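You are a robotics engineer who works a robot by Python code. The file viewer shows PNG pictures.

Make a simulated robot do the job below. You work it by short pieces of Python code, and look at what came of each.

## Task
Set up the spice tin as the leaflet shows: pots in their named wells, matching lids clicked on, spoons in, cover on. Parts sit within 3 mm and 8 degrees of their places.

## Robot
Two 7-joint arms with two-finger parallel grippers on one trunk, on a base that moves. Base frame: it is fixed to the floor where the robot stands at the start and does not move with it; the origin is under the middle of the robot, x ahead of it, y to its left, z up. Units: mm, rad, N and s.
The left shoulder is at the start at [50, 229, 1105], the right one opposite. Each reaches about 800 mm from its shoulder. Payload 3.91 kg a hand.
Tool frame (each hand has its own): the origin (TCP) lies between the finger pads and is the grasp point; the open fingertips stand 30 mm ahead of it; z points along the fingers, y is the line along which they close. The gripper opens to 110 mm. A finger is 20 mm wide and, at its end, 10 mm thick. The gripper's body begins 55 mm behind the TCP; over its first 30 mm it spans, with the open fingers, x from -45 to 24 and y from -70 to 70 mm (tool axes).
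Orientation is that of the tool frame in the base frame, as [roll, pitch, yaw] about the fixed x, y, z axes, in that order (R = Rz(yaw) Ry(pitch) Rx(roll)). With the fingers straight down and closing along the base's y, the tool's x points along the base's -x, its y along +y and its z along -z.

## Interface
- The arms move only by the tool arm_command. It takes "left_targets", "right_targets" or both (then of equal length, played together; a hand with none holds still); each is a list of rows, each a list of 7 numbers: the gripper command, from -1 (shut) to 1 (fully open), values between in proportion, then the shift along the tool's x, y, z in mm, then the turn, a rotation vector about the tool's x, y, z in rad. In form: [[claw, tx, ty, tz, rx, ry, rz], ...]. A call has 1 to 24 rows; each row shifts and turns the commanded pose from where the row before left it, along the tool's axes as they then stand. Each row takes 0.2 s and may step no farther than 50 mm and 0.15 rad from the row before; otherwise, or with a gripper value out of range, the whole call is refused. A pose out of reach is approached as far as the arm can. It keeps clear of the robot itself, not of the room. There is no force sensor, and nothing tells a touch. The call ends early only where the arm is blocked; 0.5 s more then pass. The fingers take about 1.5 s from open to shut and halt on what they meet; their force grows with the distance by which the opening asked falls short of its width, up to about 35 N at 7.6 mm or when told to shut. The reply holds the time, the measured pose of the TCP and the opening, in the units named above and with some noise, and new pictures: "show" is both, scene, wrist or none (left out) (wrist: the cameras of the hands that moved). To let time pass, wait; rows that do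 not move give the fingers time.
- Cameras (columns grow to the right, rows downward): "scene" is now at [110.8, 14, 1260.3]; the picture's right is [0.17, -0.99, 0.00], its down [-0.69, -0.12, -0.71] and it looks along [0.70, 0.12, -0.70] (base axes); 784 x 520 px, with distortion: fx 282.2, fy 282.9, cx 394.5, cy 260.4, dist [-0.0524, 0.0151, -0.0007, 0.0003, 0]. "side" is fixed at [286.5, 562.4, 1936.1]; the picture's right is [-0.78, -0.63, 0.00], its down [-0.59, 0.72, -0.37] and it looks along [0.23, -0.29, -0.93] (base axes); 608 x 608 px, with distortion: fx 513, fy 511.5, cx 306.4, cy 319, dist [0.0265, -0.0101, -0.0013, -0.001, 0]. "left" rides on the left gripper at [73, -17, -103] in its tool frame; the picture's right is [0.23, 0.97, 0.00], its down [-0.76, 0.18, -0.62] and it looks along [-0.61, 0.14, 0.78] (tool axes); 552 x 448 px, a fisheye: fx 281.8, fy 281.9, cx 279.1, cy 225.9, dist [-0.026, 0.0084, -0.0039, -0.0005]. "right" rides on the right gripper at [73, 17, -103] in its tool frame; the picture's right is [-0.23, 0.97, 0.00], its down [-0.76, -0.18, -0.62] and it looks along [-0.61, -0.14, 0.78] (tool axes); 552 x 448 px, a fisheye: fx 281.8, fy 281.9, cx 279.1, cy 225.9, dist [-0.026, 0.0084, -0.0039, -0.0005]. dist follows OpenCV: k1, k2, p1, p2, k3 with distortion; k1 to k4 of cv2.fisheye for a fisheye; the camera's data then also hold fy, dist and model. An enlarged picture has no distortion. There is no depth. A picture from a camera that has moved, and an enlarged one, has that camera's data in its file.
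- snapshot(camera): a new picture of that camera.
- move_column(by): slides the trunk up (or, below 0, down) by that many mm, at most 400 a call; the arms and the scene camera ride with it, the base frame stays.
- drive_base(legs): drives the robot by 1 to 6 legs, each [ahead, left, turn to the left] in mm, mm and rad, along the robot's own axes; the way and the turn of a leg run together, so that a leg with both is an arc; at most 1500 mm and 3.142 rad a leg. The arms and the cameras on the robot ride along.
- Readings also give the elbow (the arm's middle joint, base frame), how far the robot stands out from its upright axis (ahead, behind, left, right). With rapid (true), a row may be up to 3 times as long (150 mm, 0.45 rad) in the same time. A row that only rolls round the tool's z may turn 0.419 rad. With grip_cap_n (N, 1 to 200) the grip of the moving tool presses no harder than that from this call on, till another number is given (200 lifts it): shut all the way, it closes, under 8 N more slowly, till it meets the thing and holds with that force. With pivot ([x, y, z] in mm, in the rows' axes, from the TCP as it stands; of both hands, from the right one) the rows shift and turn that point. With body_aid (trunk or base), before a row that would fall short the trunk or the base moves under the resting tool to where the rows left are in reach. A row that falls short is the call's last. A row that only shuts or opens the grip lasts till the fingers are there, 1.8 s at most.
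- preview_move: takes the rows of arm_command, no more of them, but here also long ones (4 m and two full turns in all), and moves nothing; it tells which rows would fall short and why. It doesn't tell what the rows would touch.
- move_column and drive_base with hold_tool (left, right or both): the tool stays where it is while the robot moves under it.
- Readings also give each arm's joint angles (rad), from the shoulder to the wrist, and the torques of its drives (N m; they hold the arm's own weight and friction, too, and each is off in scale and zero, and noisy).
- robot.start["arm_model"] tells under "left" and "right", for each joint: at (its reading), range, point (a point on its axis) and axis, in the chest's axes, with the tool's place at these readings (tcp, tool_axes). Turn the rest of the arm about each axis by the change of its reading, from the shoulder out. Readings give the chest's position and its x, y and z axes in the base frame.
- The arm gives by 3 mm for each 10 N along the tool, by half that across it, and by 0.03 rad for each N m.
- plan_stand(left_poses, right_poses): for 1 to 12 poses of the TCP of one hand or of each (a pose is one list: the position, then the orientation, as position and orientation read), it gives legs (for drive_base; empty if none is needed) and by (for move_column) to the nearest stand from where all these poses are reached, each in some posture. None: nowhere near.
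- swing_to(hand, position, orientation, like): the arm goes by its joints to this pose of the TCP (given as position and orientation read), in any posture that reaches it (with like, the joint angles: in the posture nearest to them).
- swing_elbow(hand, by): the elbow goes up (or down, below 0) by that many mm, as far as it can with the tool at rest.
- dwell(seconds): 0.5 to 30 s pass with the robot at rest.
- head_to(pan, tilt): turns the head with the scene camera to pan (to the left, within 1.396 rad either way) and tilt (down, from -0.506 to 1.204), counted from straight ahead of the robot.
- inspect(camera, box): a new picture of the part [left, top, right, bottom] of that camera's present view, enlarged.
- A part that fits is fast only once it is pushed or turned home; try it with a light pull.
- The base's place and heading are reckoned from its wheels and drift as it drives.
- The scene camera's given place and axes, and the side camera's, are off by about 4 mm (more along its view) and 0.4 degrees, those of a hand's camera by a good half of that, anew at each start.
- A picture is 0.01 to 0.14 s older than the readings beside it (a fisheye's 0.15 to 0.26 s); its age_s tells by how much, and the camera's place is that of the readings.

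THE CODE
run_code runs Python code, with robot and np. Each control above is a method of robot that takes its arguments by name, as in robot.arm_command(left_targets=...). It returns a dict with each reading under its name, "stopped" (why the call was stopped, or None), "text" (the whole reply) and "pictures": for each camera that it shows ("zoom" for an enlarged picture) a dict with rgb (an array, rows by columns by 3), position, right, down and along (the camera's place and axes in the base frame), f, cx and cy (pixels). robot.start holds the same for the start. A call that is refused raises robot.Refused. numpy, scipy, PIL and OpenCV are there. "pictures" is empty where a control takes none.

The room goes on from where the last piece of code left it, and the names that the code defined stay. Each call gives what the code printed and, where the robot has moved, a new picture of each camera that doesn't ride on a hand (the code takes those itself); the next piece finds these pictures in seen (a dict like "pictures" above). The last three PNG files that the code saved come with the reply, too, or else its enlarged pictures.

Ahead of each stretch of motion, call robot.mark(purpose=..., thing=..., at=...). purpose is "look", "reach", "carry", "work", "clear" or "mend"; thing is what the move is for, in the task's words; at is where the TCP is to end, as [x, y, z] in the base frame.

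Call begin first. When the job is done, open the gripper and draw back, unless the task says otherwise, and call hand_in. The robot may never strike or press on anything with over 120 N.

Request:
begin()

```text
The code runs in /workdir/runs/start0.
clock: 0.0
left_position: [312.3, 274.3, 1083.8]
left_orientation: [-3.141, 0.0, 3.141]
left_opening: 109.8
left_joint angles: [-0.175, 2.143, 0.59, 2.187, -0.904, 1.52, -2.321]
left_joint torques: [3.91, 7.84, 4.25, -4.21, 0.05, -0.07, 0.01]
left_elbow: [95.6, 485.9, 1279.7]
right_position: [352.1, -18.6, 1100.9]
right_orientation: [3.141, 0.001, 3.141]
right_opening: 109.7
right_joint angles: [1.887, 0.314, -1.306, 1.794, -1.185, 1.841, -1.567]
right_joint torques: [11.91, -0.42, 4.97, -3.08, 0.01, 0.03, -0.05]
right_elbow: [336.8, -304.6, 1201.9]
trunk travel left (down, up): [-325.0, 178.0]
robot x, y, heading: [1.9, -0.3, 0.004]
stands out: [407.0, 295.0, 557.0, 365.0]
chest position: [-0.0, -0.8, 1104.6]
chest axes: [[1.0, 0.0, 0.0], [0.0, 1.0, 0.0], [0.0, 0.0, 1.0]]
head pan, tilt: [0.169, 0.775]
at 0 s; pictures: scene, side
```

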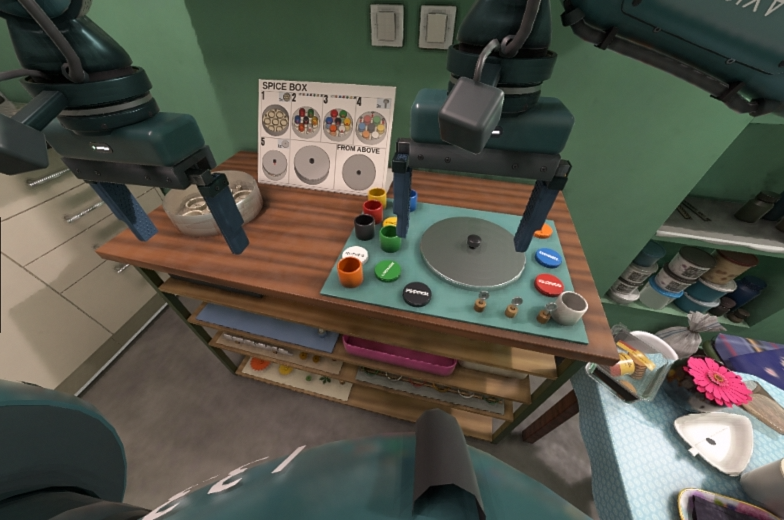

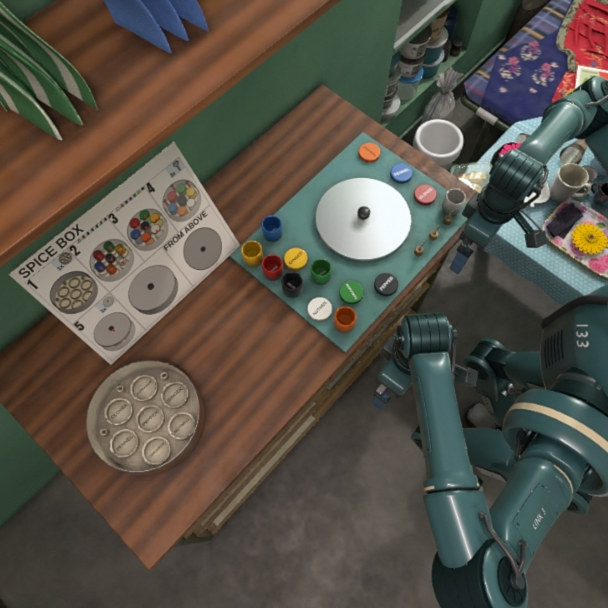

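```python
from PIL import Image
import cv2, pickle
print(robot.start.keys())
print(robot.start['arm_model'])
def sv(p,name):
    Image.fromarray(p['rgb']).save(name)
r=robot.inspect(camera='scene',box=[250,70,400,200]); z=r['pictures']['zoom']; sv(z,'a.png'); print({k:v for k,v in z.items() if k!='rgb'}, z['rgb'].shape)
r=robot.inspect(camera='side',box=[0,130,250,380]); z=r['pictures']['zoom']; sv(z,'b.png')
r=robot.inspect(camera='side',box=[80,350,210,480]); z=r['pictures']['zoom']; sv(z,'c.png');print({k:v for k,v in z.items() if k!='rgb'}, z['rgb'].shape)
print(r['text'])
```

```text
dict_keys(['stopped', 'text', 'clock', 'left_position', 'left_orientation', 'left_opening', 'left_joint angles', 'left_joint torques', 'left_elbow', 'right_position', 'right_orientation', 'right_opening', 'right_joint angles', 'right_joint torques', 'right_elbow', 'trunk travel left (down, up)', 'robot x, y, heading', 'stands out', 'chest position', 'chest axes', 'head pan, tilt', 'pictures', 'arm_model'])
{'left': {'at': [-0.17366, 2.14239, 0.58905, 2.18725, -0.90356, 1.52088, -2.32042], 'range': [[-1.15192, 2.96706], [-0.40143, 2.56563], [-2.56563, 2.56563], [0.03491, 2.51327], [-2.86234, 2.86234], [-2.00713, 2.00713], [-3.00197, 3.00197]], 'point': [[50.0, 164.6, 0.0], [50.0, 229.0, 0.0], [58.7, 307.2, 49.6], [97.0, 483.7, 171.5], [174.2, 423.7, 179.1], [312.9, 274.5, 169.0], [312.9, 274.5, 114.0]], 'axis': [[0.0, -1.0, 0.0], [0.9849, 0.0, -0.1729], [-0.0935, -0.841, -0.5329], [0.4264, 0.4498, -0.7848], [-0.6801, 0.7315, 0.0497], [0.7324, 0.6809, -0.0004], [0.0002, 0.0004, 1.0]], 'slides': [False, False, False, False, False, False, False], 'tcp': [312.9, 274.4, -21.0], 'tool_axes': [[-1.0, 0.0006, 0.0002], [0.0006, 1.0, -0.0004], [-0.0002, -0.0004, -1.0]]}, 'right': {'at': [1.88635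, 0.31416, -1.30568, 1.7942, -1.18421, 1.84115, -1.56678], 'range': [[-1.15192, 2.96706], [-0.40143, 2.56563], [-2.56563, 2.56563], [0.03491, 2.51327], [-2.86234, 2.86234], [-2.00713, 2.00713], [-3.00197, 3.00197]], 'point': [[50.0, -164.6, 0.0], [50.0, -229.0, 0.0], [134.1, -257.7, 27.4], [334.3, -306.4, 98.3], [352.6, -215.9, 131.3], [351.9, -19.4, 185.9], [351.9, -19.3, 130.9]], 'axis': [[0.0, -1.0, 0.0], [0.3103, 0.0, -0.9506], [0.9041, -0.309, 0.2951], [-0.3764, -0.2491, 0.8923], [-0.003, 0.9635, 0.2677], [-1.0, -0.0031, -0.0002], [0.0002, 0.0007, -1.0]], 'slides': [False, False, False, False, False, False, False], 'tcp': [352.0, -19.2, -4.1], 'tool_axes': [[-1.0, 0.0009, -0.0002], [0.0009, 1.0, 0.0007], [0.0002, 0.0007, -1.0]]}}
{'position': array([ 110.8,   14. , 1260.3]), 'right': array([ 0.1687, -0.9857,  0.    ]), 'down': array([-0.6898, -0.1181, -0.7143]), 'along': array([ 0.704 ,  0.1205, -0.6998]), 'f': 1085.2, 'cx': 667.9, 'cy': 752.6, 'age_s': 0.022} (521, 784, 3)
{'position': array([ 286.5,  562.4, 1936.1]), 'right': array([-0.776 , -0.6308,  0.    ]), 'down': array([-0.5867,  0.7217, -0.3674]), 'along': array([ 0.2318, -0.2851, -0.9301]), 'f': 2398.0, 'cx': 1054.4, 'cy': -145.1, 'age_s': 0.093} (608, 608, 3)
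4.67 times; it has an f, cx and cy of its own
at 0 s; pictures: a.png, b.png, c.png
```

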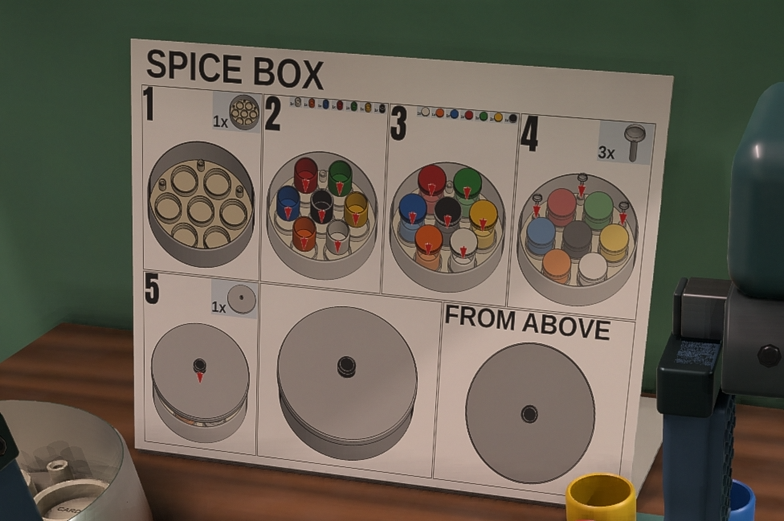

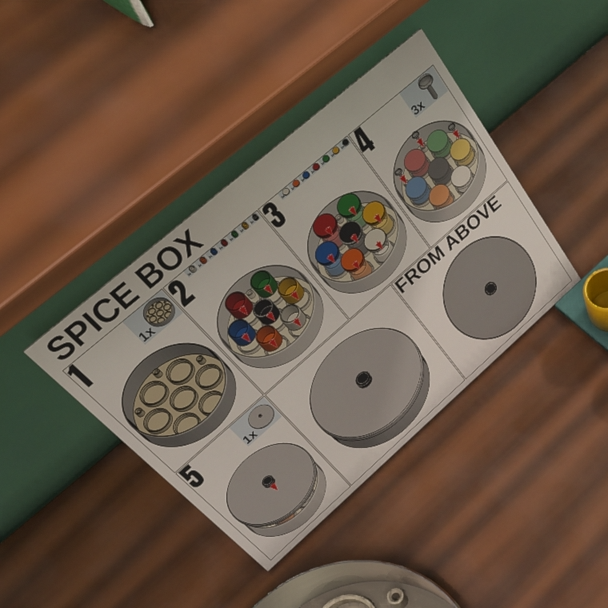

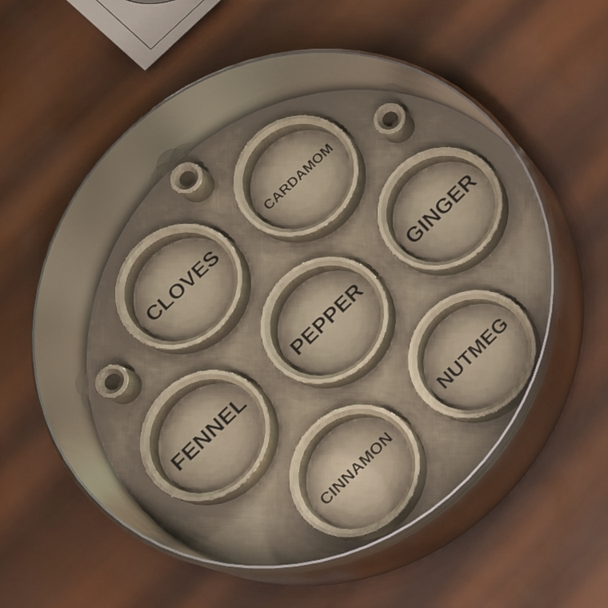

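```python
def Z(cam,box,name=None):
    r=robot.inspect(camera=cam,box=box); z=r['pictures']['zoom']
    if name: sv(z,name)
    return z
zA=Z('side',[230,200,370,340],'a.png')
zB=Z('side',[345,130,475,260],'b.png')
zC=Z('side',[335,200,465,330],'c.png')
```

```text
at 0 s; pictures: a.png, b.png, c.png
```

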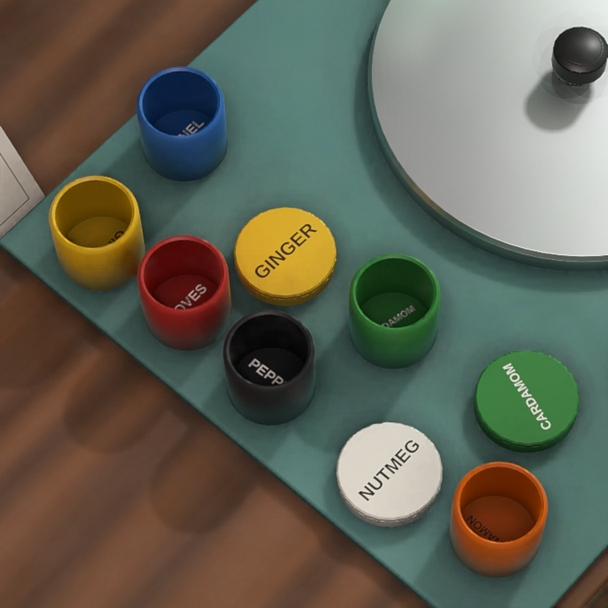

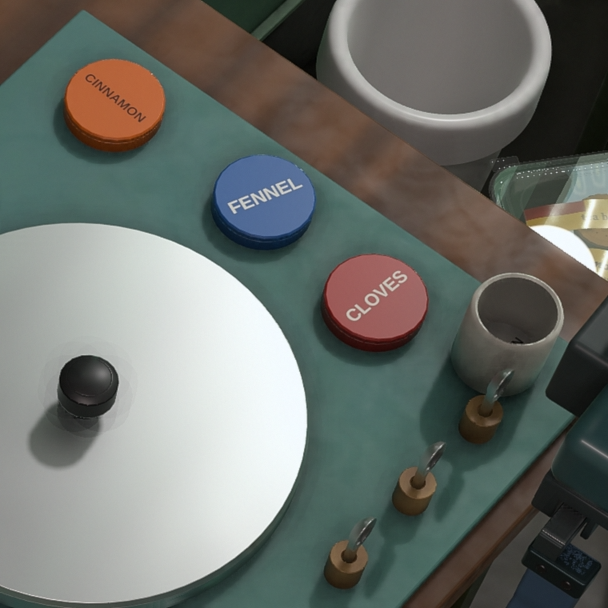

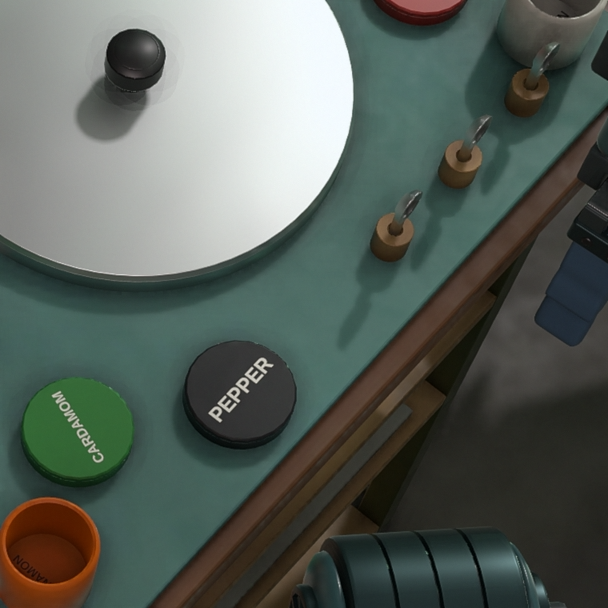

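```python
zD=Z('scene',[325,180,460,310],'a.png')
zE=Z('scene',[465,250,600,340],'b.png')
zF=Z('scene',[260,85,395,150],'c.png')
```

```text
at 0 s; pictures: a.png, b.png, c.png
```

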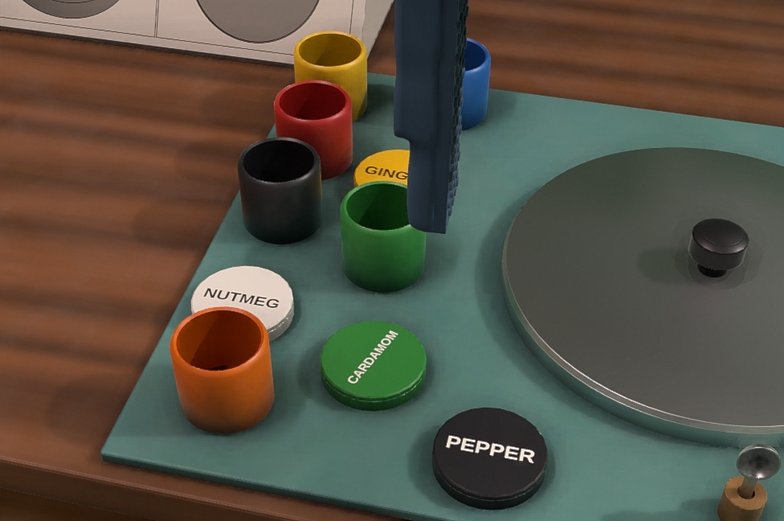

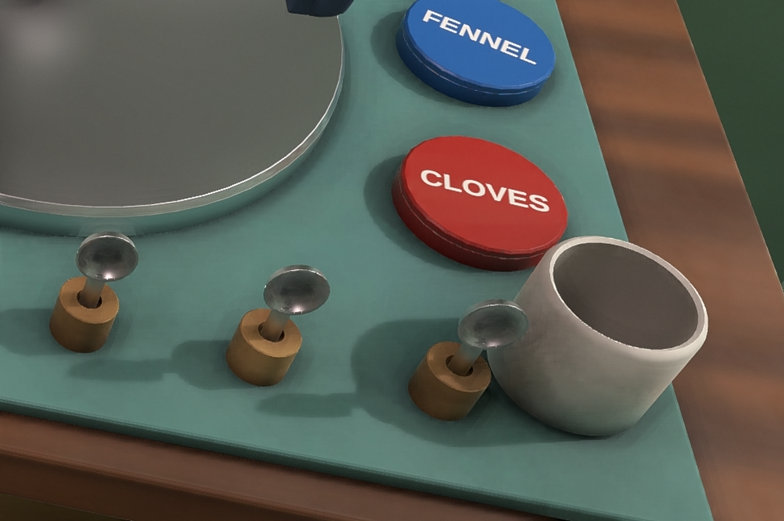

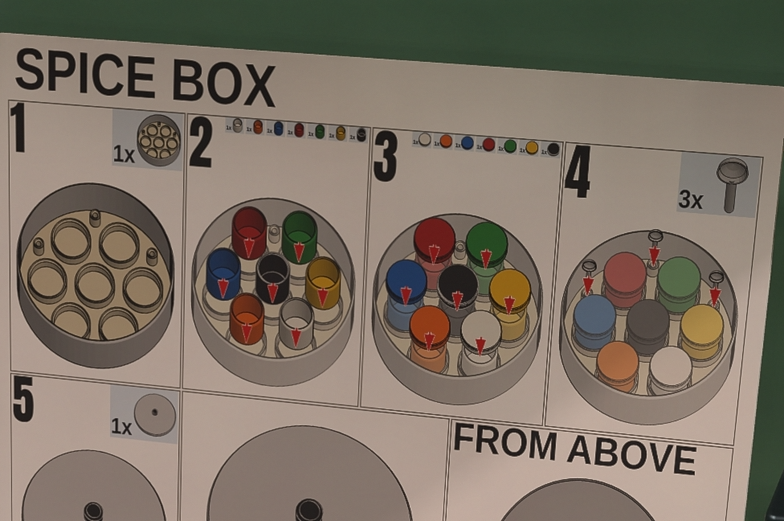

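```python
z=Z('scene',[345,90,400,150],'a.png')
z=Z('side',[150,150,215,225],'b.png')
z=Z('side',[405,195,470,265],'c.png')
```

```text
at 0 s; pictures: a.png, b.png, c.png
```

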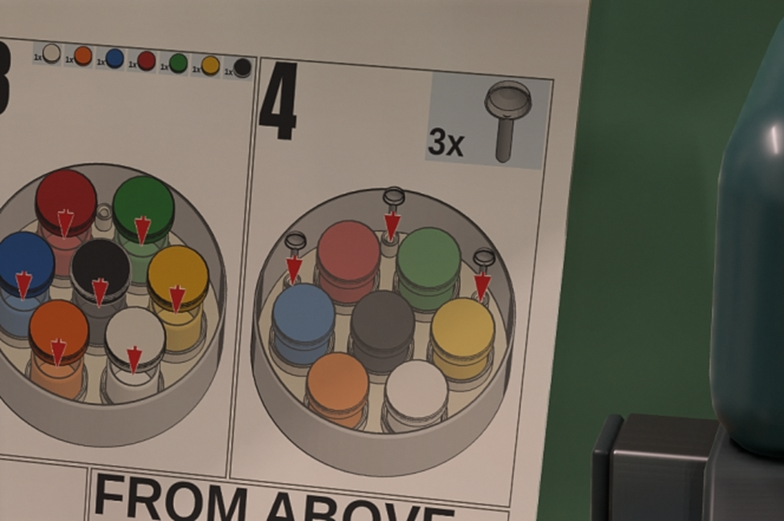

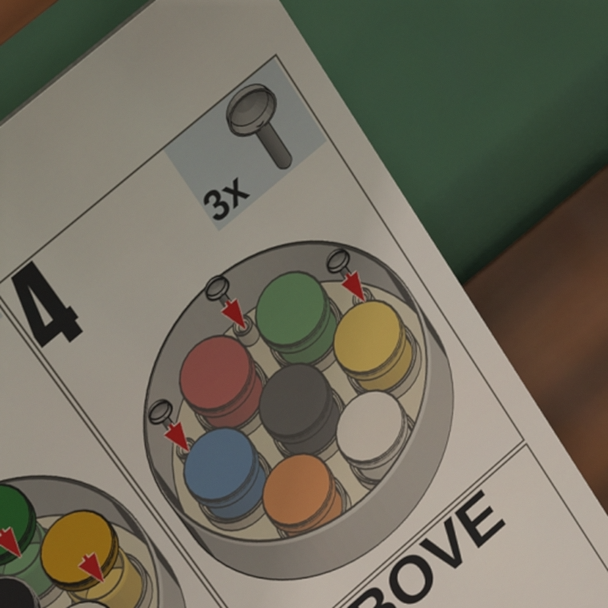

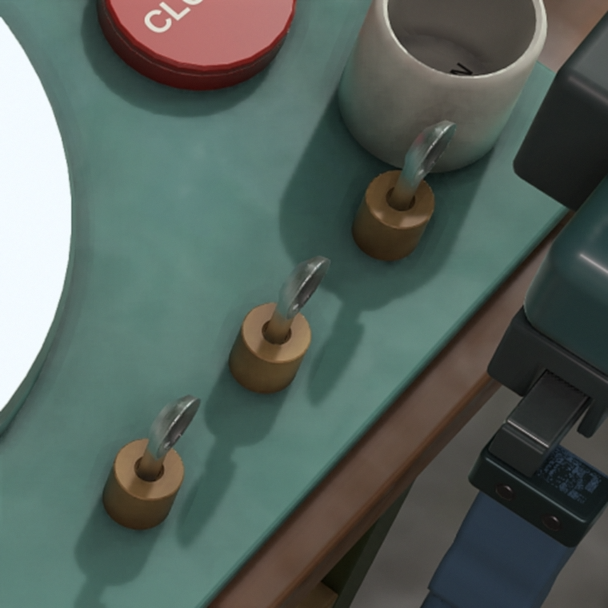

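```python
from scipy.optimize import least_squares
from scipy.spatial.transform import Rotation as Rot
from scipy import ndimage as ndi
def axes(p):
    R=np.array([p['right'],p['down'],p['along']],float)
    U,S,Vt=np.linalg.svd(R); return U@Vt
def ray(p,u,v):
    R=axes(p); d=R.T@np.array([(u-p['cx'])/p['f'],(v-p['cy'])/p['f'],1.0]); return np.array(p['position'],float),d/np.linalg.norm(d)
def proj(p,X):
    X=np.atleast_2d(np.array(X,float)); c=(X-np.array(p['position']))@axes(p).T
    return np.c_[p['f']*c[:,0]/c[:,2]+p['cx'],p['f']*c[:,1]/c[:,2]+p['cy']]
def onz(p,u,v,z):
    o,d=ray(p,u,v); return o+d*(z-o[2])/d[2]
def tri(*obs):
    A=np.zeros((3,3));b=np.zeros(3);rs=[]
    for p,u,v in obs:
        o,d=ray(p,u,v);M=np.eye(3)-np.outer(d,d);A+=M;b+=M@o;rs.append((o,M))
    X=np.linalg.solve(A,b); return X,[float(np.linalg.norm(M@(X-o))) for o,M in rs]
np.set_printoptions(precision=2,suppress=True,linewidth=160)
for n,a,b in [('yel',(95,213),(331,50)),('red',(185,274),(313,100)),('blk',(268,350),(279,161)),('grn',(394,294),(383,206)),('org',(499,503),(221,340)),('lnut',(390,470),(242,295)),('lcar',(527,397),(374,360)),('knob',(580,50),(718,236)),('matcorner',None,None)][:-1]:
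    print(n,*tri((zA,*a),(zD,*b)))
print('pep',*tri((zC,241,390),(zD,490,449)))
print('clo',*tri((zB,376,297),(zE,483,196)))
print('wht',*tri((zB,517,316),(zE,628,292)))
print('sp3',*tri((zB,483,413),(zE,458,367)))
print('sp2',*tri((zB,418,484),(zE,271,332)))
print('sp1',*tri((zB,349,558),(zE,89,300)))
print({k:v for k,v in robot.start['pictures']['scene'].items() if k!='rgb'})
zT=Z('side',[80,350,210,480])
zS=Z('scene',[155,160,275,245],'a.png')
```

```text
yel [769.97 174.3  856.51] [0.17571385520952465, 0.1757138552094001]
red [706.39 172.25 857.93] [0.1643831087064081, 0.1643831087062853]
blk [642.57 178.48 855.66] [0.4846166539060286, 0.4846166539061458]
grn [611.14 109.17 855.2 ] [0.4748835413053102, 0.474883541305282]
org [491.88 170.5  854.64] [1.0412509221461792, 1.0412509221461568]
lnut [555.76 180.88 824.66] [0.17165059706884148, 0.17165059706888122]
lcar [524.96  98.12 818.83] [1.3487706349699042, 1.348770634969823]
knob [627.96 -82.88 846.84] [1.6705465820939585, 1.6705465820939296]
pep [472.4   29.11 820.72] [1.2936313767268248, 1.2936313767268197]
clo [ 546.93 -246.62  813.  ] [2.240206898844981, 2.2402068988451087]
wht [ 473.33 -259.31  851.05] [0.08240856886773605, 0.08240856886796677]
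sp3 [ 458.17 -216.09  821.28] [1.5697673331046815, 1.5697673331044166]
sp2 [ 460.1  -155.29  824.24] [1.57317089337301, 1.573170893372913]
sp1 [463.05 -95.12 824.66] [1.4410690490322122, 1.44106904903233]
{'position': array([ 110.8,   14. , 1260.3]), 'right': array([ 0.17, -0.99,  0.  ]), 'down': array([-0.69, -0.12, -0.71]), 'along': array([ 0.7 ,  0.12, -0.7 ]), 'f': 282.2, 'cx': 394.5, 'cy': 260.4, 'fy': 282.9, 'dist': array([-0.05,  0.02, -0.  ,  0.  ,  0.  ]), 'model': 'radial', 'age_s': 0.022}
at 0 s; pictures: a.png
```

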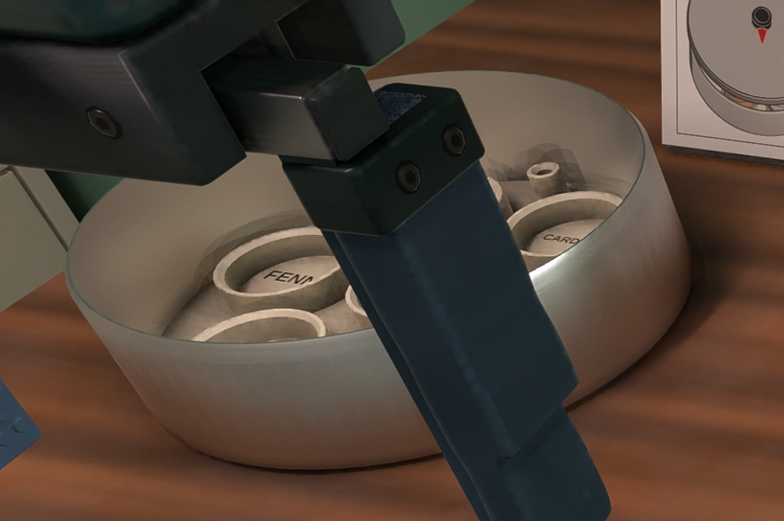

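```python
print('sock',*tri((zT,390,117),(zS,543,172)))
wells_px=dict(pepper=(327,318),cardamom=(297,175),ginger=(441,209),nutmeg=(474,353),cinnamon=(356,469),fennel=(207,436),cloves=(181,287))
for k,v in wells_px.items(): print(k,onz(zT,*v,825))
for v in [(390,117),(187,177),(114,380)]: print(onz(zT,*v,833))
def fitc(obs,x0,fix={}):
    # obs: list of (p,pts); circle horizontal
    idx=[i for i in range(4) if i not in fix]
    def full(x):
        y=np.array(x0,float); y[idx]=x
        for i,v in fix.items(): y[i]=v
        return y
    def f(x):
        y=full(x);o=[]
        for p,pts in obs:
            for u,v in pts:
                X=onz(p,u,v,y[2]); o.append(np.hypot(*(X[:2]-y[:2]))-y[3])
        return o
    s=least_squares(f,np.array(x0,float)[idx],loss='soft_l1',f_scale=0.5); return full(s.x),np.std(s.fun)
print('tin rim',fitc([(zT,[(33,340),(325,48),(552,260),(270,568),(100,150),(500,120),(480,476),(80,478)]),(zS,[(66,262),(250,343),(645,145),(480,70),(560,262),(120,180)])],[620,620,870,110]))
print('tin base',fitc([(zT,[(582,290),(300,585),(500,505)]),(zS,[(310,470),(690,280),(200,453),(600,392)])],[620,620,810,110]))
print('well',fitc([(zT,[(261,322),(330,256),(391,315),(320,383)])],[620,620,825,30],{2:825}))
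print('well in',fitc([(zT,[(271,322),(330,266),(382,315),(320,374)])],[620,620,825,30],{2:825}))
print('pot',fitc([(zA,[(452,505),(500,462),(546,503),(497,544)]),(zD,[(171,343),(222,307),(270,337),(220,373)])],[490,170,855,25]))
print('potb',fitc([(zA,[(451,530),(497,575),(535,558)]),(zD,[(180,402),(228,433),(273,395)])],[490,170,805,25]))
print('lid',fitc([(zA,[(337,472),(390,422),(442,470),(390,518)]),(zD,[(191,298),(243,266),(293,294)])],[555,180,825,25]))
print('cover',fitc([(zC,[(353,90),(130,276),(300,210),(0,236)]),(zD,[(505,262),(680,147),(600,390),(740,426)])],[630,-80,825,110]))
```

```text
sock [696.76 531.28 885.42] [4.779329651089801, 4.779329651089812]
pepper [679.26 613.05 825.  ]
cardamom [738.76 574.3  825.  ]
ginger [674.38 543.03 825.  ]
nutmeg [615.19 581.71 825.  ]
cinnamon [620.13 652.93 825.  ]
fennel [683.15 685.28 825.  ]
cloves [742.28 645.71 825.  ]
[721.54 526.66 833.  ]
[774.91 607.47 833.  ]
[731.44 693.74 833.  ]
tin rim (array([678.24, 612.68, 875.18, 115.73]), np.float64(1.8668554494931515))
tin base (array([678.58, 614.46, 808.14, 115.66]), np.float64(1.0369034411632294))
well (array([679.33, 613.61, 825.  ,  29.66]), np.float64(0.2884399140003527))
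well in (array([678.93, 613.68, 825.  ,  25.27]), np.float64(0.29653778887745935))
pot (array([491.79, 170.61, 855.02,  24.26]), np.float64(1.058589214591226))
potb (array([489.83, 172.11, 811.74,  24.21]), np.float64(1.3767805056180327))
lid (array([556.34, 180.43, 821.85,  28.35]), np.float64(0.8718672885377763))
cover (array([631.27, -86.88, 818.43, 121.8 ]), np.float64(1.9228608824399136))
at 0 s; pictures: none, as the robot has not moved
```

```python
zG=Z('side',[360,280,608,528],'a.png')
zH=Z('side',[0,0,608,608],'b.png')
zI=Z('scene',[0,0,784,520],'c.png')
print(zH['f'],zH['cx'],zH['cy'],zI['f'],zI['cx'],zI['cy'])
import math
def P(x,y,z,yaw=0): return [x,y,z,math.pi,0,math.pi+yaw]
for poses in ([P(770,174,860),P(742,646,860),P(775,607,870)],[P(473,-259,860),P(615,582,860)],[P(770,174,860),P(742,646,860),P(775,607,870),P(473,-259,860),P(720,-250,840)]):
    r=robot.plan_stand(left_poses=poses); print(r['text'])
```

```text
515.7 305.7 318.0 270.1 394.7 260.0
legs: [[150.0, 300.0, 0.0], [0.0, 0.0, -1.047]]
by: 0.0
legs: [[150.0, 0.0, 0.0], [0.0, 0.0, -0.524]]
by: 0.0
legs: None
by: None
at 0 s; pictures: scene, side, a.png, b.png, c.png
```

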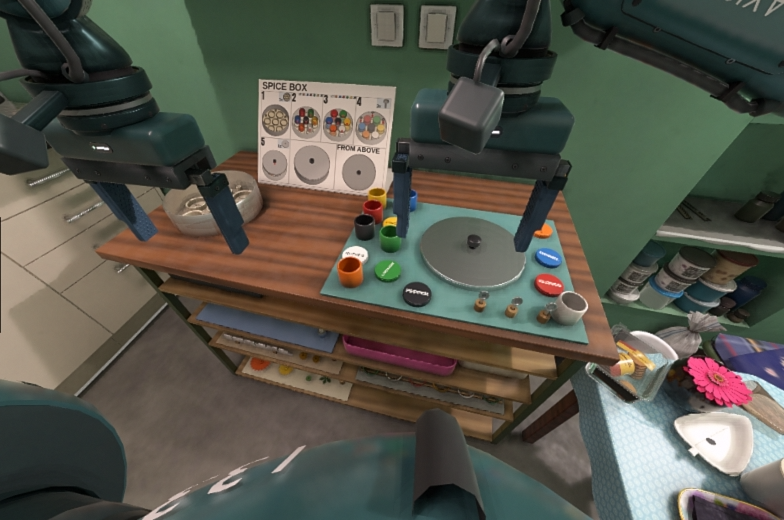

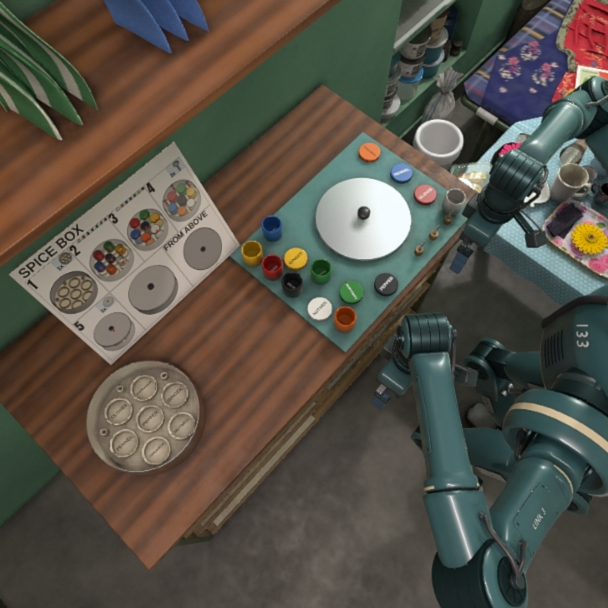

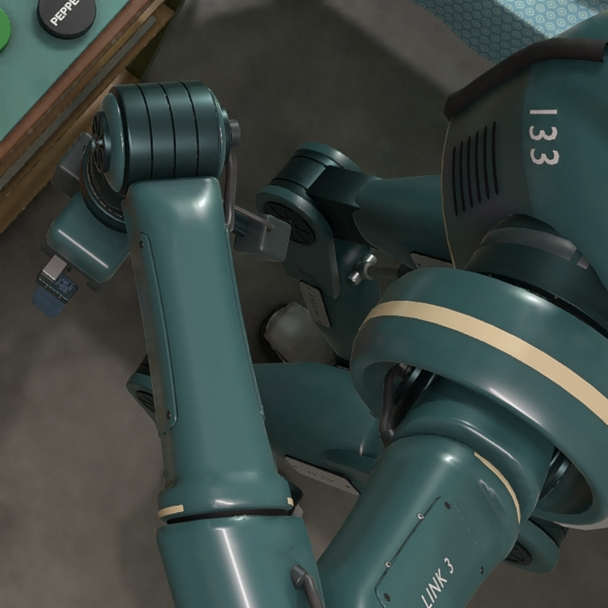

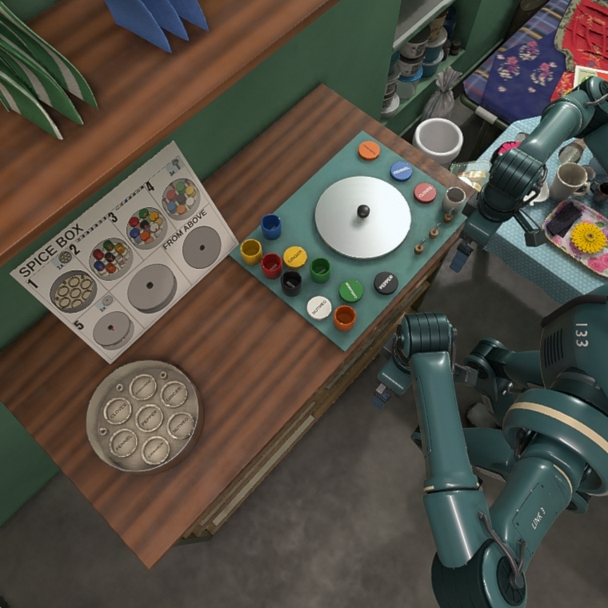

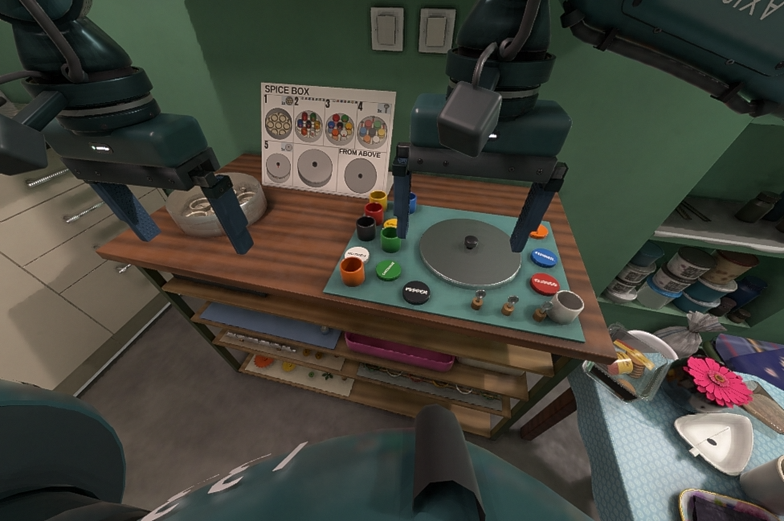

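```python
print('table FL',*tri((zH,150,568),(zI,98,254)))
print('table BR',*tri((zH,322,85),(zI,553,186)))
print('FR',onz(zI,617,362,806))
print('mat FL',*tri((zH,345,350),(zI,324,293)))
print('mat BR',onz(zH,362,132,810),'mat BL',onz(zH,232,256,810),'mat FR',onz(zI,584,340,810))
print('leaf TL',*tri((zH,10,273),(zI,261,83)))
print('leaf TR',*tri((zH,175,142),(zI,395,91)))
print('leaf BL',*tri((zH,110,364),(zI,262,185)))
print('leaf BR',onz(zH,240,245,806))
for z in (300,400,500,600): print('knee',z,onz(zG,260,200,z),onz(zG,128,385,z))
print('foot',onz(zG,262,340,50))
for z in (1200,1300,1400,1500): print('shelf',z,onz(zH,0,305,z),onz(zH,335,3,z))
for z in (600,700,750): print('side table',z,onz(zI,570,375,z),onz(zI,597,520,z),onz(zH,513,124,z))
print('side tab',*tri((zH,513,124),(zI,730,330)))
pos=dict(pot_yel=onz(zA,95,213,855),pot_red=onz(zA,185,274,855),pot_blk=onz(zA,268,350,855),pot_grn=onz(zA,394,294,855),pot_org=onz(zA,499,503,855),pot_blu=onz(zA,181,103,855),pot_wht=onz(zB,517,316,855),
 lid_yel=onz(zA,286,252,822),lid_wht=onz(zA,390,470,822),lid_grn=onz(zA,527,397,822),lid_blk=onz(zC,241,390,822),lid_red=onz(zB,376,297,822),lid_blu=onz(zB,264,197,822),lid_org=onz(zB,115,100,822),
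 knob=onz(zB,88,380,850),sp1=onz(zB,349,558,828),sp2=onz(zB,418,484,828),sp3=onz(zB,483,413,828))
for k,v in pos.items(): print(k,v)
AM=robot.start['arm_model']
def fk(q,side='left'):
    m=AM[side];R=np.eye(3);t=np.zeros(3);pts=[]
    for i in range(7):
        a=np.array(m['axis'][i]);a=a/np.linalg.norm(a);p=np.array(m['point'][i])
        pts.append(R@p+t)
        Ri=Rot.from_rotvec(a*(q[i]-m['at'][i])).as_matrix()
        t=R@(p-Ri@p)+t;R=R@Ri
    return R@np.array(m['tcp'])+t,R@np.array(m['tool_axes']).T,np.array(pts)
for e in (0.035,0.2,0.3,0.4,0.5,0.6,0.8,1.0):
    q=np.array(AM['left']['at']);q[3]=e;_,_,pts=fk(q);print(e,np.linalg.norm(pts[5]-pts[1]))
```

```text
table FL [471.31 824.48 800.37] [1.4342489673230234, 1.4342489673231003]
table BR [ 975.03 -356.87  821.65] [0.94556893309623, 0.9455689330964724]
FR [ 383.69 -330.54  806.  ]
mat FL [445.59 222.55 806.48] [3.0091987283766453, 3.0091987283767017]
mat BR [ 792.9  -304.88  810.  ] mat BL [811.73 204.31 810.  ] mat FR [ 416.13 -285.05  810.  ]
leaf TL [ 988.33  575.36 1070.54] [0.26200520788641596, 0.2620052078863445]
leaf TR [ 964.82  160.58 1069.2 ] [1.5078623685519488, 1.507862368552113]
leaf BL [839.46 584.69 811.25] [0.7815050501144077, 0.7815050501144294]
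leaf BR [818.91 167.43 806.  ]
knee 300 [ 189.49 -153.49  300.  ] [186.83 162.84 300.  ]
knee 400 [ 195.42 -109.74  400.  ] [192.92 187.26 400.  ]
knee 500 [201.35 -65.98 500.  ] [199.01 211.68 500.  ]
knee 600 [207.28 -22.23 600.  ] [205.1 236.1 600. ]
foot [ 53.82 -79.62  50.  ]
shelf 1200 [ 851.31  618.88 1200.  ] [ 856.1  -232.22 1200.  ]
shelf 1300 [ 774.58  611.2  1300.  ] [ 778.72 -124.27 1300.  ]
shelf 1400 [ 697.85  603.53 1400.  ] [ 701.34  -16.32 1400.  ]
shelf 1500 [ 621.12  595.86 1500.  ] [ 623.96   91.63 1500.  ]
side table 600 [ 452.71 -360.55  600.  ] [ 189.99 -334.09  600.  ] [ 523.64 -804.56  600.  ]
side table 700 [ 400.93 -303.82  700.  ] [ 178.   -281.37  700.  ] [ 505.9  -702.25  700.  ]
side table 750 [ 375.04 -275.46  750.  ] [ 172.   -255.01  750.  ] [ 497.02 -651.09  750.  ]
side tab [ 487.98 -578.19  809.02] [9.10254728157512, 9.102547281575234]
pot_yel [770.77 173.6  855.  ]
pot_red [707.64 171.04 855.  ]
pot_blk [643.12 177.82 855.  ]
pot_grn [611.51 108.64 855.  ]
pot_org [492.57 169.81 855.  ]
pot_blu [779.74  90.08 855.  ]
pot_wht [ 472.67 -256.42  855.  ]
lid_yel [685.3  112.49 822.  ]
lid_wht [556.53 179.83 822.  ]
lid_grn [525.19  98.27 822.  ]
lid_blk [473.    28.54 822.  ]
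lid_red [ 545.49 -242.85  822.  ]
lid_blu [ 632.05 -258.61  822.  ]
lid_org [ 737.05 -259.92  822.  ]
knob [627.79 -83.01 850.  ]
sp1 [463.22 -94.67 828.  ]
sp2 [ 460.15 -154.64  828.  ]
sp3 [ 457.63 -213.25  828.  ]
0.035 610.5667119375734
0.2 610.9103774366977
0.3 609.0956801326973
0.4 605.7589740033761
0.5 600.9086059532127
0.6 594.5567096477745
0.8 577.4156112917342
1.0 554.5071116559252
at 0 s; pictures: none, as the robot has not moved
```

```python
zJ=Z('side',[130,440,290,600],'a.png')
zK=Z('scene',[90,240,360,420],'b.png')
zL=Z('side',[430,320,570,520],'c.png')
print(onz(zI,237,374,0),onz(zI,494,441,0))
```

```text
[506.52 827.27   0.  ] [ 435.71 -329.28    0.  ]
at 0 s; pictures: a.png, b.png, c.png
```

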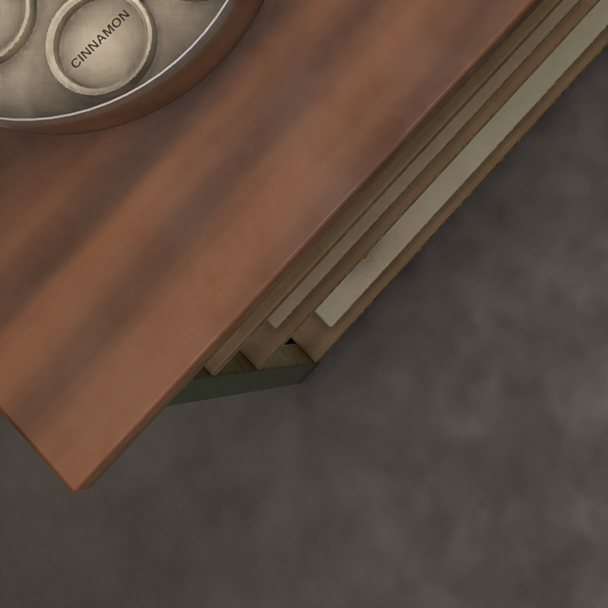

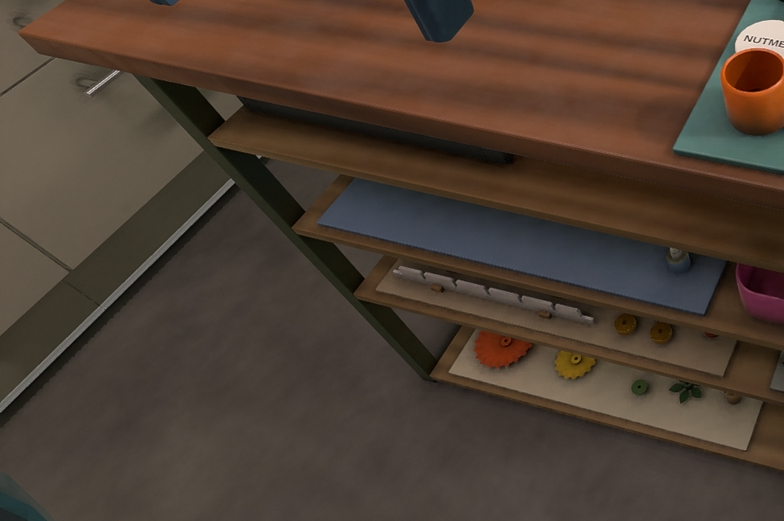

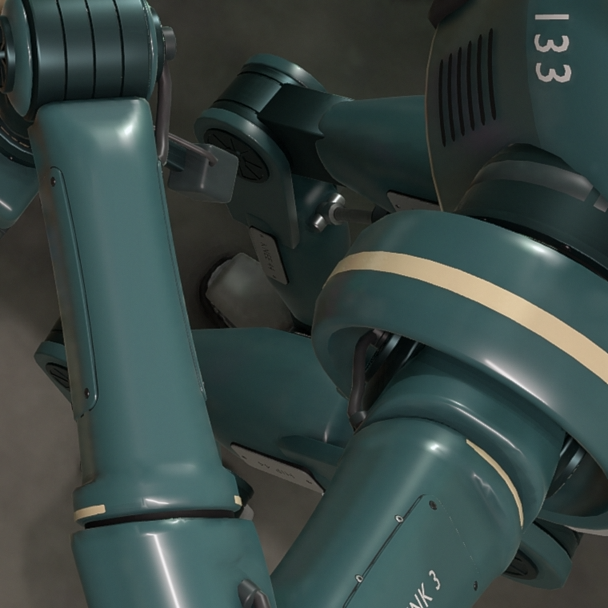

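```python
tests={'a':[P(737,-260,841),P(742,646,865)],'b':[P(632,-259,841),P(683,685,865)],'c':[P(473,-256,860),P(742,646,860),P(683,685,860),P(780,90,860)],
'd':[P(950,400,860)],'e':[P(880,400,860)],'f':[P(1000,300,860)],'g':[P(950,150,860)],'h':[P(737,-260,841),P(620,653,865)]}
for k,v in tests.items():
    r=robot.plan_stand(left_poses=v); print(k,r['text'].replace('\n',' '))
print(onz(zI,0,440,0),onz(zI,165,305,0))
def Rz(a): return Rot.from_euler('z',a).as_matrix()
def Rdown(yaw): return Rot.from_euler('xyz',[np.pi,0,np.pi+yaw]).as_matrix()
rng=np.array(AM['left']['range'])
def ik(X,R,base,q0,cz=1104.6,side='left',w=0.02,qref=None):
    Rb=Rz(base[2]);Xc=Rb.T@(np.array(X,float)-np.array([base[0],base[1],cz]));Rc=Rb.T@R
    mid=rng.mean(1);half=(rng[:,1]-rng[:,0])/2
    def f(q):
        p,Rq,pts=fk(q,side)
        reg=w*((q-mid)/half)**3*50 if qref is None else w*(q-qref)*50
        return np.r_[(p-Xc),200*Rot.from_matrix(Rc.T@Rq).as_rotvec(),reg]
    s=least_squares(f,np.clip(q0,rng[:,0]+1e-3,rng[:,1]-1e-3),bounds=(rng[:,0],rng[:,1]))
    p,Rq,pts=fk(s.x,side)
    return s.x,np.linalg.norm(s.fun[:6]),Rb@pts[3]+np.array([base[0],base[1],cz])
qB=np.array([1.2,0.6,-1.0,1.2,-1.0,1.7,-1.0])
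T={'wht':(473,-256,860),'sp1':(463,-95,870),'lorg':(737,-260,841),'lblu':(632,-259,841),'pblu':(780,90,860),'porg':(492,170,860),'porgU':(492,170,960),'lblk':(473,28,841),'ging':(674,543,865),'clov':(742,646,865),'fen':(683,685,865),'fenU':(683,685,950),'sock':(731,694,880)}
for base in [(150,160,np.radians(-55))]:
  print(base,Rz(base[2])@np.array([50,229,0])+[base[0],base[1],0])
  for sg in (1,-1):
    for k,v in T.items():
        q0=np.array([1.2,0.6,sg*1.0,1.2,sg*1.0,1.7,0])
        q,e,el=ik(v,Rdown(0),base,q0); print(k,q,round(e,1),el)
```

```text
a legs: None by: None
b legs: [[150.0, 150.0, 0.0], [0.0, 0.0, -1.047]] by: 0.0
c legs: [[150.0, 225.0, 0.0], [0.0, 0.0, -1.047]] by: 0.0
d legs: [[150.0, 300.0, 0.0], [0.0, 0.0, -1.047]] by: 0.0
e legs: [[150.0, 300.0, 0.0], [0.0, 0.0, -1.047]] by: 0.0
f legs: None by: None
g legs: [[150.0, 75.0, 0.0], [0.0, 0.0, -1.047]] by: 0.0
h legs: [[150.0, 75.0, 0.0], [0.0, 0.0, -1.047]] by: 0.0
[ 108.45 1602.58    0.  ] [ 796.7  1459.31    0.  ]
(150, 160, np.float64(-0.9599310885968813)) [366.26 250.39   0.  ]
wht [ 1.88 -0.4   2.57  1.29  1.45  1.19  3.  ] 163.2 [ 436.55  -43.49 1176.6 ]
sp1 [ 2.12 -0.4   2.57  1.84  1.28  1.22  3.  ] 137.8 [ 422.26  -23.08 1240.87]
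lorg [ 1.72 -0.37  2.21  1.16  1.57  0.95  3.  ] 101.4 [ 454.02  -45.71 1138.04]
lblu [ 1.91 -0.4   2.57  1.35  1.44  0.82  3.  ] 96.3 [ 435.    -41.27 1186.47]
pblu [ 1.75 -0.15  1.95  1.63  1.4   1.21  2.69] 0.0 [ 518.1   -16.37 1152.33]
porg [ 2.25 -0.34  2.57  2.51  1.45  0.68  2.41] 49.9 [ 427.81   -1.12 1276.2 ]
porgU [ 1.4  -0.4   1.18  2.51  1.22  2.01  1.93] 72.1 [ 447.16  -46.58 1062.65]
lblk [ 2.18 -0.4   2.57  2.39  1.61  0.98  2.4 ] 87.3 [ 417.1   -15.71 1256.59]
ging [2.06 0.91 1.61 1.72 1.32 1.1  1.53] 0.0 [ 665.23  272.58 1185.97]
clov [2.06 1.27 1.54 1.05 1.21 1.26 1.83] 0.0 [ 649.85  372.45 1138.89]
fen [2.06 1.37 1.43 1.11 1.32 1.31 1.65] 0.0 [ 639.36  396.61 1127.67]
fenU [2.18 1.31 1.09 1.11 1.39 1.53 1.64] 0.0 [ 641.68  387.37 1147.92]
sock [2.04 1.44 1.4  0.82 1.33 1.4  1.85] 0.0 [ 629.43  414.97 1116.78]
wht [ 1.57  0.2  -1.75  1.24 -1.51  1.4  -1.15] 0.0 [ 576.56   21.82 1099.94]
sp1 [ 1.63  0.63 -1.79  2.01 -1.6   1.38 -0.8 ] 0.0 [ 652.91  131.24 1116.02]
lorg [ 1.45  0.08 -1.55  0.13 -1.61  1.39 -2.13] 17.3 [ 547.65    0.93 1067.72]
lblu [ 1.48  0.25 -1.67  0.78 -1.54  1.42 -1.65] 0.0 [ 588.34   35.2  1075.14]
pblu [ 1.29  1.38 -1.42  1.63 -1.63  1.45 -1.93] 0.0 [ 655.78  361.43 1086.14]
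porg [ 1.13  1.59 -1.46  2.51 -1.67  1.41 -1.26] 49.9 [ 628.67  416.56 1100.15]
porgU [ 1.69  1.59 -1.45  2.51 -1.2   1.76 -1.22] 52.8 [ 627.34  418.67 1108.46]
lblk [ 1.42  1.   -1.73  2.4  -1.83  1.44 -0.76] 0.0 [ 675.38  246.08 1074.25]
ging [ 1.53  2.55 -1.74  1.73 -1.57  1.38 -3.  ] 1.6 [ 379.41  560.65 1112.33]
clov [ 1.43  2.35 -1.78  1.35 -1.57  1.25 -3.  ] 52.7 [ 441.31  550.82 1129.14]
fen [ 1.35  2.5  -1.84  1.46 -1.57  1.14 -3.  ] 65.3 [ 398.78  555.8  1151.09]
fenU [ 1.35  2.55 -1.57  1.47 -1.57  1.41 -3.  ] 71.7 [ 382.22  555.99 1157.96]
sock [ 1.36  2.39 -1.78  1.32 -1.57  1.19 -3.  ] 73.6 [ 432.5   551.32 1143.94]
at 0 s; pictures: scene, side
```

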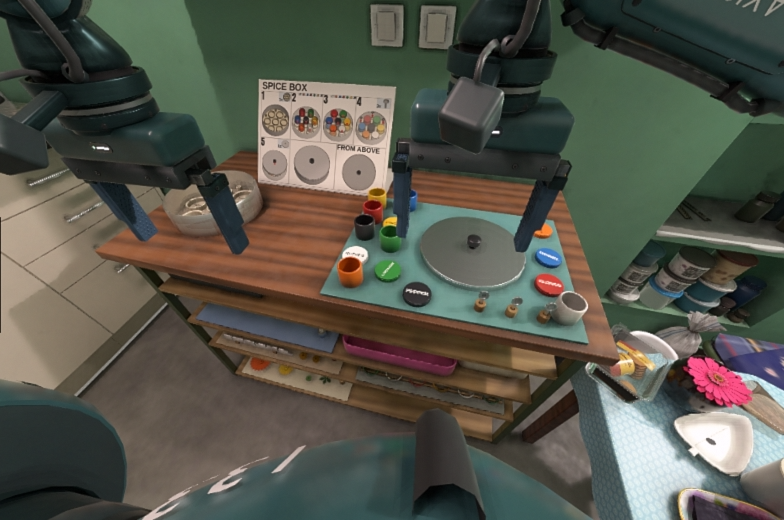

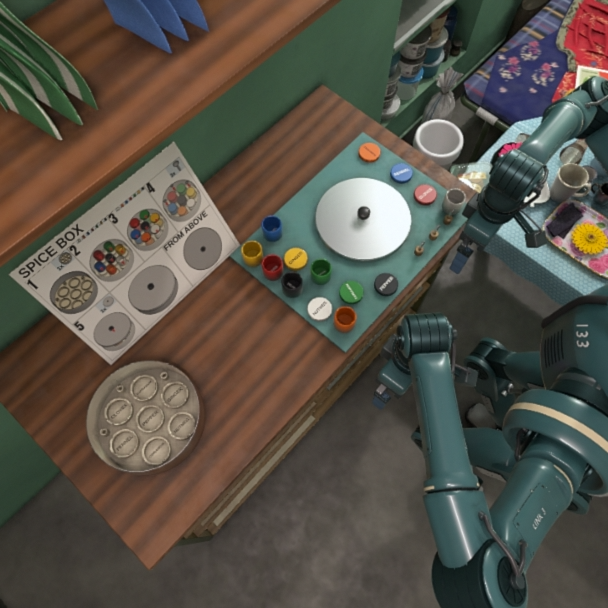

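```python
def Rof(o): return Rot.from_euler('xyz',o).as_matrix()
def cur(r,side='left'): return np.array(r[side+'_position'],float),Rof(r[side+'_orientation'])
def rel(p0,R0,p1,R1): return list(R0.T@(np.array(p1,float)-p0))+list(Rot.from_matrix(R0.T@R1).as_rotvec())
def prev_stand(base,seq):
    Rb=Rz(base[2]);p,R=cur(robot.start);rows=[]
    for X,yaw in seq:
        Xc=Rb.T@(np.array(X,float)-[base[0],base[1],0]);Rc=Rb.T@Rdown(np.radians(yaw))
        rows.append([1]+[float(v) for v in rel(p,R,Xc,Rc)]);p,R=Xc,Rc
    return robot.preview_move(left_targets=rows)
base=(145,190,np.radians(-52))
seq=[((640,250,950),-20),((620,653,950),45),((620,653,865),45),((620,653,950),45),((643,178,950),0),((473,-256,950),-60),((473,-256,860),-60),((473,-256,950),-60),((643,178,950),0),((742,646,950),45),((742,646,865),45)]
r=prev_stand(base,seq);print(r.keys());print(r['text'])
```

```text
dict_keys(['stopped', 'text', 'left hand would fall short', 'pictures'])
left hand would fall short: row 2, 3, 4, 5 (row 2: joint 2, 6 at its end (1 is at the shoulder); short by 121.0 mm and 0.332 rad; another posture of the arm reaches the last pose; with body_aid the robot looks for a place from which the rows are in reach)
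at 0 s; pictures: scene, side
```

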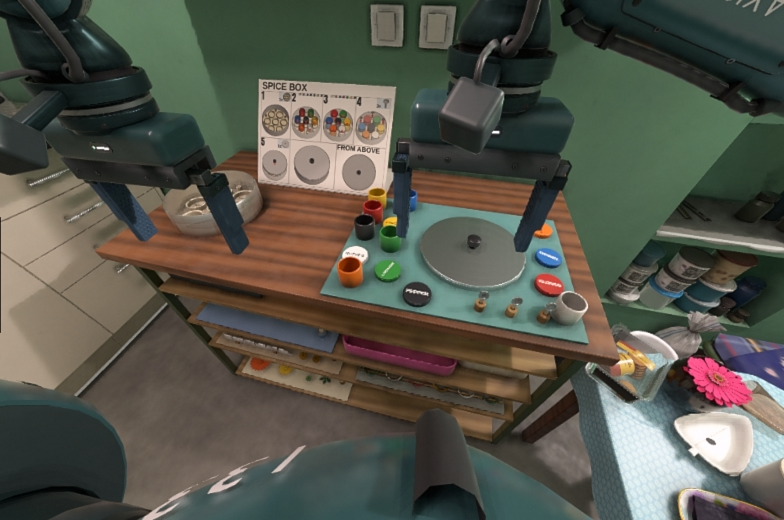

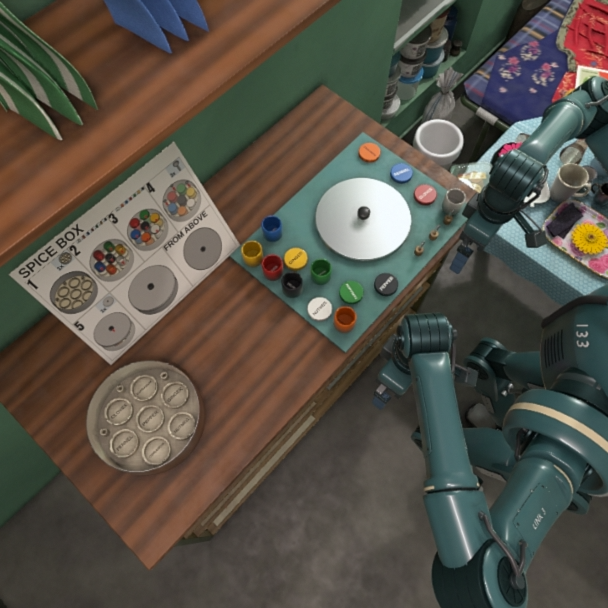

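```python
def short(r):
    t=r['text']; return t[:170]
for h,bx,by in [(-10,170,200),(-20,160,200),(-30,150,200),(-35,150,200),(-40,150,190),(-45,150,180)]:
    base=(bx,by,np.radians(h));sh=Rz(base[2])@np.array([50,229,0])+[bx,by,0]
    print(h,sh)
    for yaw in (-30,30,75):
        seq=[((640,250,950),0),((620,653,950),yaw),((620,653,865),yaw),((620,653,950),yaw),((770,174,950),0),((770,174,860),0),((770,174,950),0),((742,646,950),yaw),((742,646,865),yaw),((742,646,950),yaw),((473,28,950),-30),((473,28,841),-30)]
        print('   ',yaw,short(prev_stand(base,seq)))
```

```text
-10 [259.01 416.84   0.  ]
    -30 left hand would fall short: row 1, 2, 3, 4, 5, 6, 7, 8, 9, 10, 11, 12 (row 1: joint 1, 2 at its end (1 is at the shoulder); short by 4.0 mm and 0.0 rad; another posture o
    30 left hand would fall short: row 1, 5, 6, 7, 8, 11, 12 (row 1: joint 1, 2 at its end (1 is at the shoulder); short by 4.0 mm and 0.0 rad; another posture of the arm reache
    75 left hand would fall short: row 1, 5, 6, 7, 8, 11, 12 (row 1: joint 1, 2 at its end (1 is at the shoulder); short by 4.0 mm and 0.0 rad; another posture of the arm reache
-20 [285.31 398.09   0.  ]
    -30 left hand would fall short: row 2, 3, 4, 5, 6, 7, 8, 9, 10, 11, 12 (row 2: joint 7 at its end (1 is at the shoulder); short by 90.0 mm and 0.105 rad; another posture of t
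    30 left hand would fall short: row 5, 6, 7, 8, 11, 12 (row 5: joint 1, 2 at its end (1 is at the shoulder); short by 55.0 mm and 0.07 rad; another posture of the arm reaches
    75 left hand would fall short: row 5, 6, 7, 8, 11, 12 (row 5: joint 1, 2 at its end (1 is at the shoulder); short by 55.0 mm and 0.14 rad; another posture of the arm reaches
-30 [307.8  373.32   0.  ]
    -30 left hand would fall short: row 2, 3, 4, 5, 8, 9, 10, 11, 12 (row 2: joint 7 at its end (1 is at the shoulder); short by 107.0 mm and 0.14 rad; another posture of the arm
    30 left hand would fall short: row 6, 11, 12 (row 6: joint 1, 2 at its end (1 is at the shoulder); short by 12.0 mm and 0.0 rad; another posture of the arm reaches the last 
    75 left hand would fall short: row 11, 12 (row 11: the arm would meet the other arm; short by 78.0 mm and 0.227 rad; another posture of the arm reaches the last pose; with b
-35 [322.31 358.91   0.  ]
    -30 left hand would fall short: row 2, 3, 4, 5, 8, 9, 10, 11, 12 (row 2: joint 7 at its end (1 is at the shoulder); short by 117.0 mm and 0.157 rad; another posture of the ar
    30 left hand would fall short: row 11, 12 (row 11: the arm would meet the other arm; short by 45.0 mm and 0.07 rad; another posture of the arm reaches the last pose; with bo
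    75 left hand would fall short: row 11, 12 (row 11: joint 1, 2 at its end (1 is at the shoulder); short by 50.0 mm and 0.14 rad; another posture of the arm reaches the last p
-40 [335.5  333.28   0.  ]
    -30 left hand would fall short: row 2, 3, 4, 5, 8, 9, 10, 11, 12 (row 2: joint 7 at its end (1 is at the shoulder); short by 132.0 mm and 0.175 rad; another posture of the ar
    30 left hand would fall short: row 11, 12 (row 11: the arm would meet the other arm; short by 6.0 mm and 0.017 rad; another posture of the arm reaches the last pose; with bo
    75 left hand would fall short: row 11, 12 (row 11: the arm would meet the other arm; short by 6.0 mm and 0.017 rad; another posture of the arm reaches the last pose; with bo
-45 [347.28 306.57   0.  ]
    -30 left hand would fall short: row 2, 3, 4, 5, 8, 9, 10, 11 (row 2: joint 7 at its end (1 is at the shoulder); short by 151.0 mm and 0.192 rad; another posture of the arm re
    30 every row is in reach
    75 every row is in reach
at 0 s; pictures: scene, side
```

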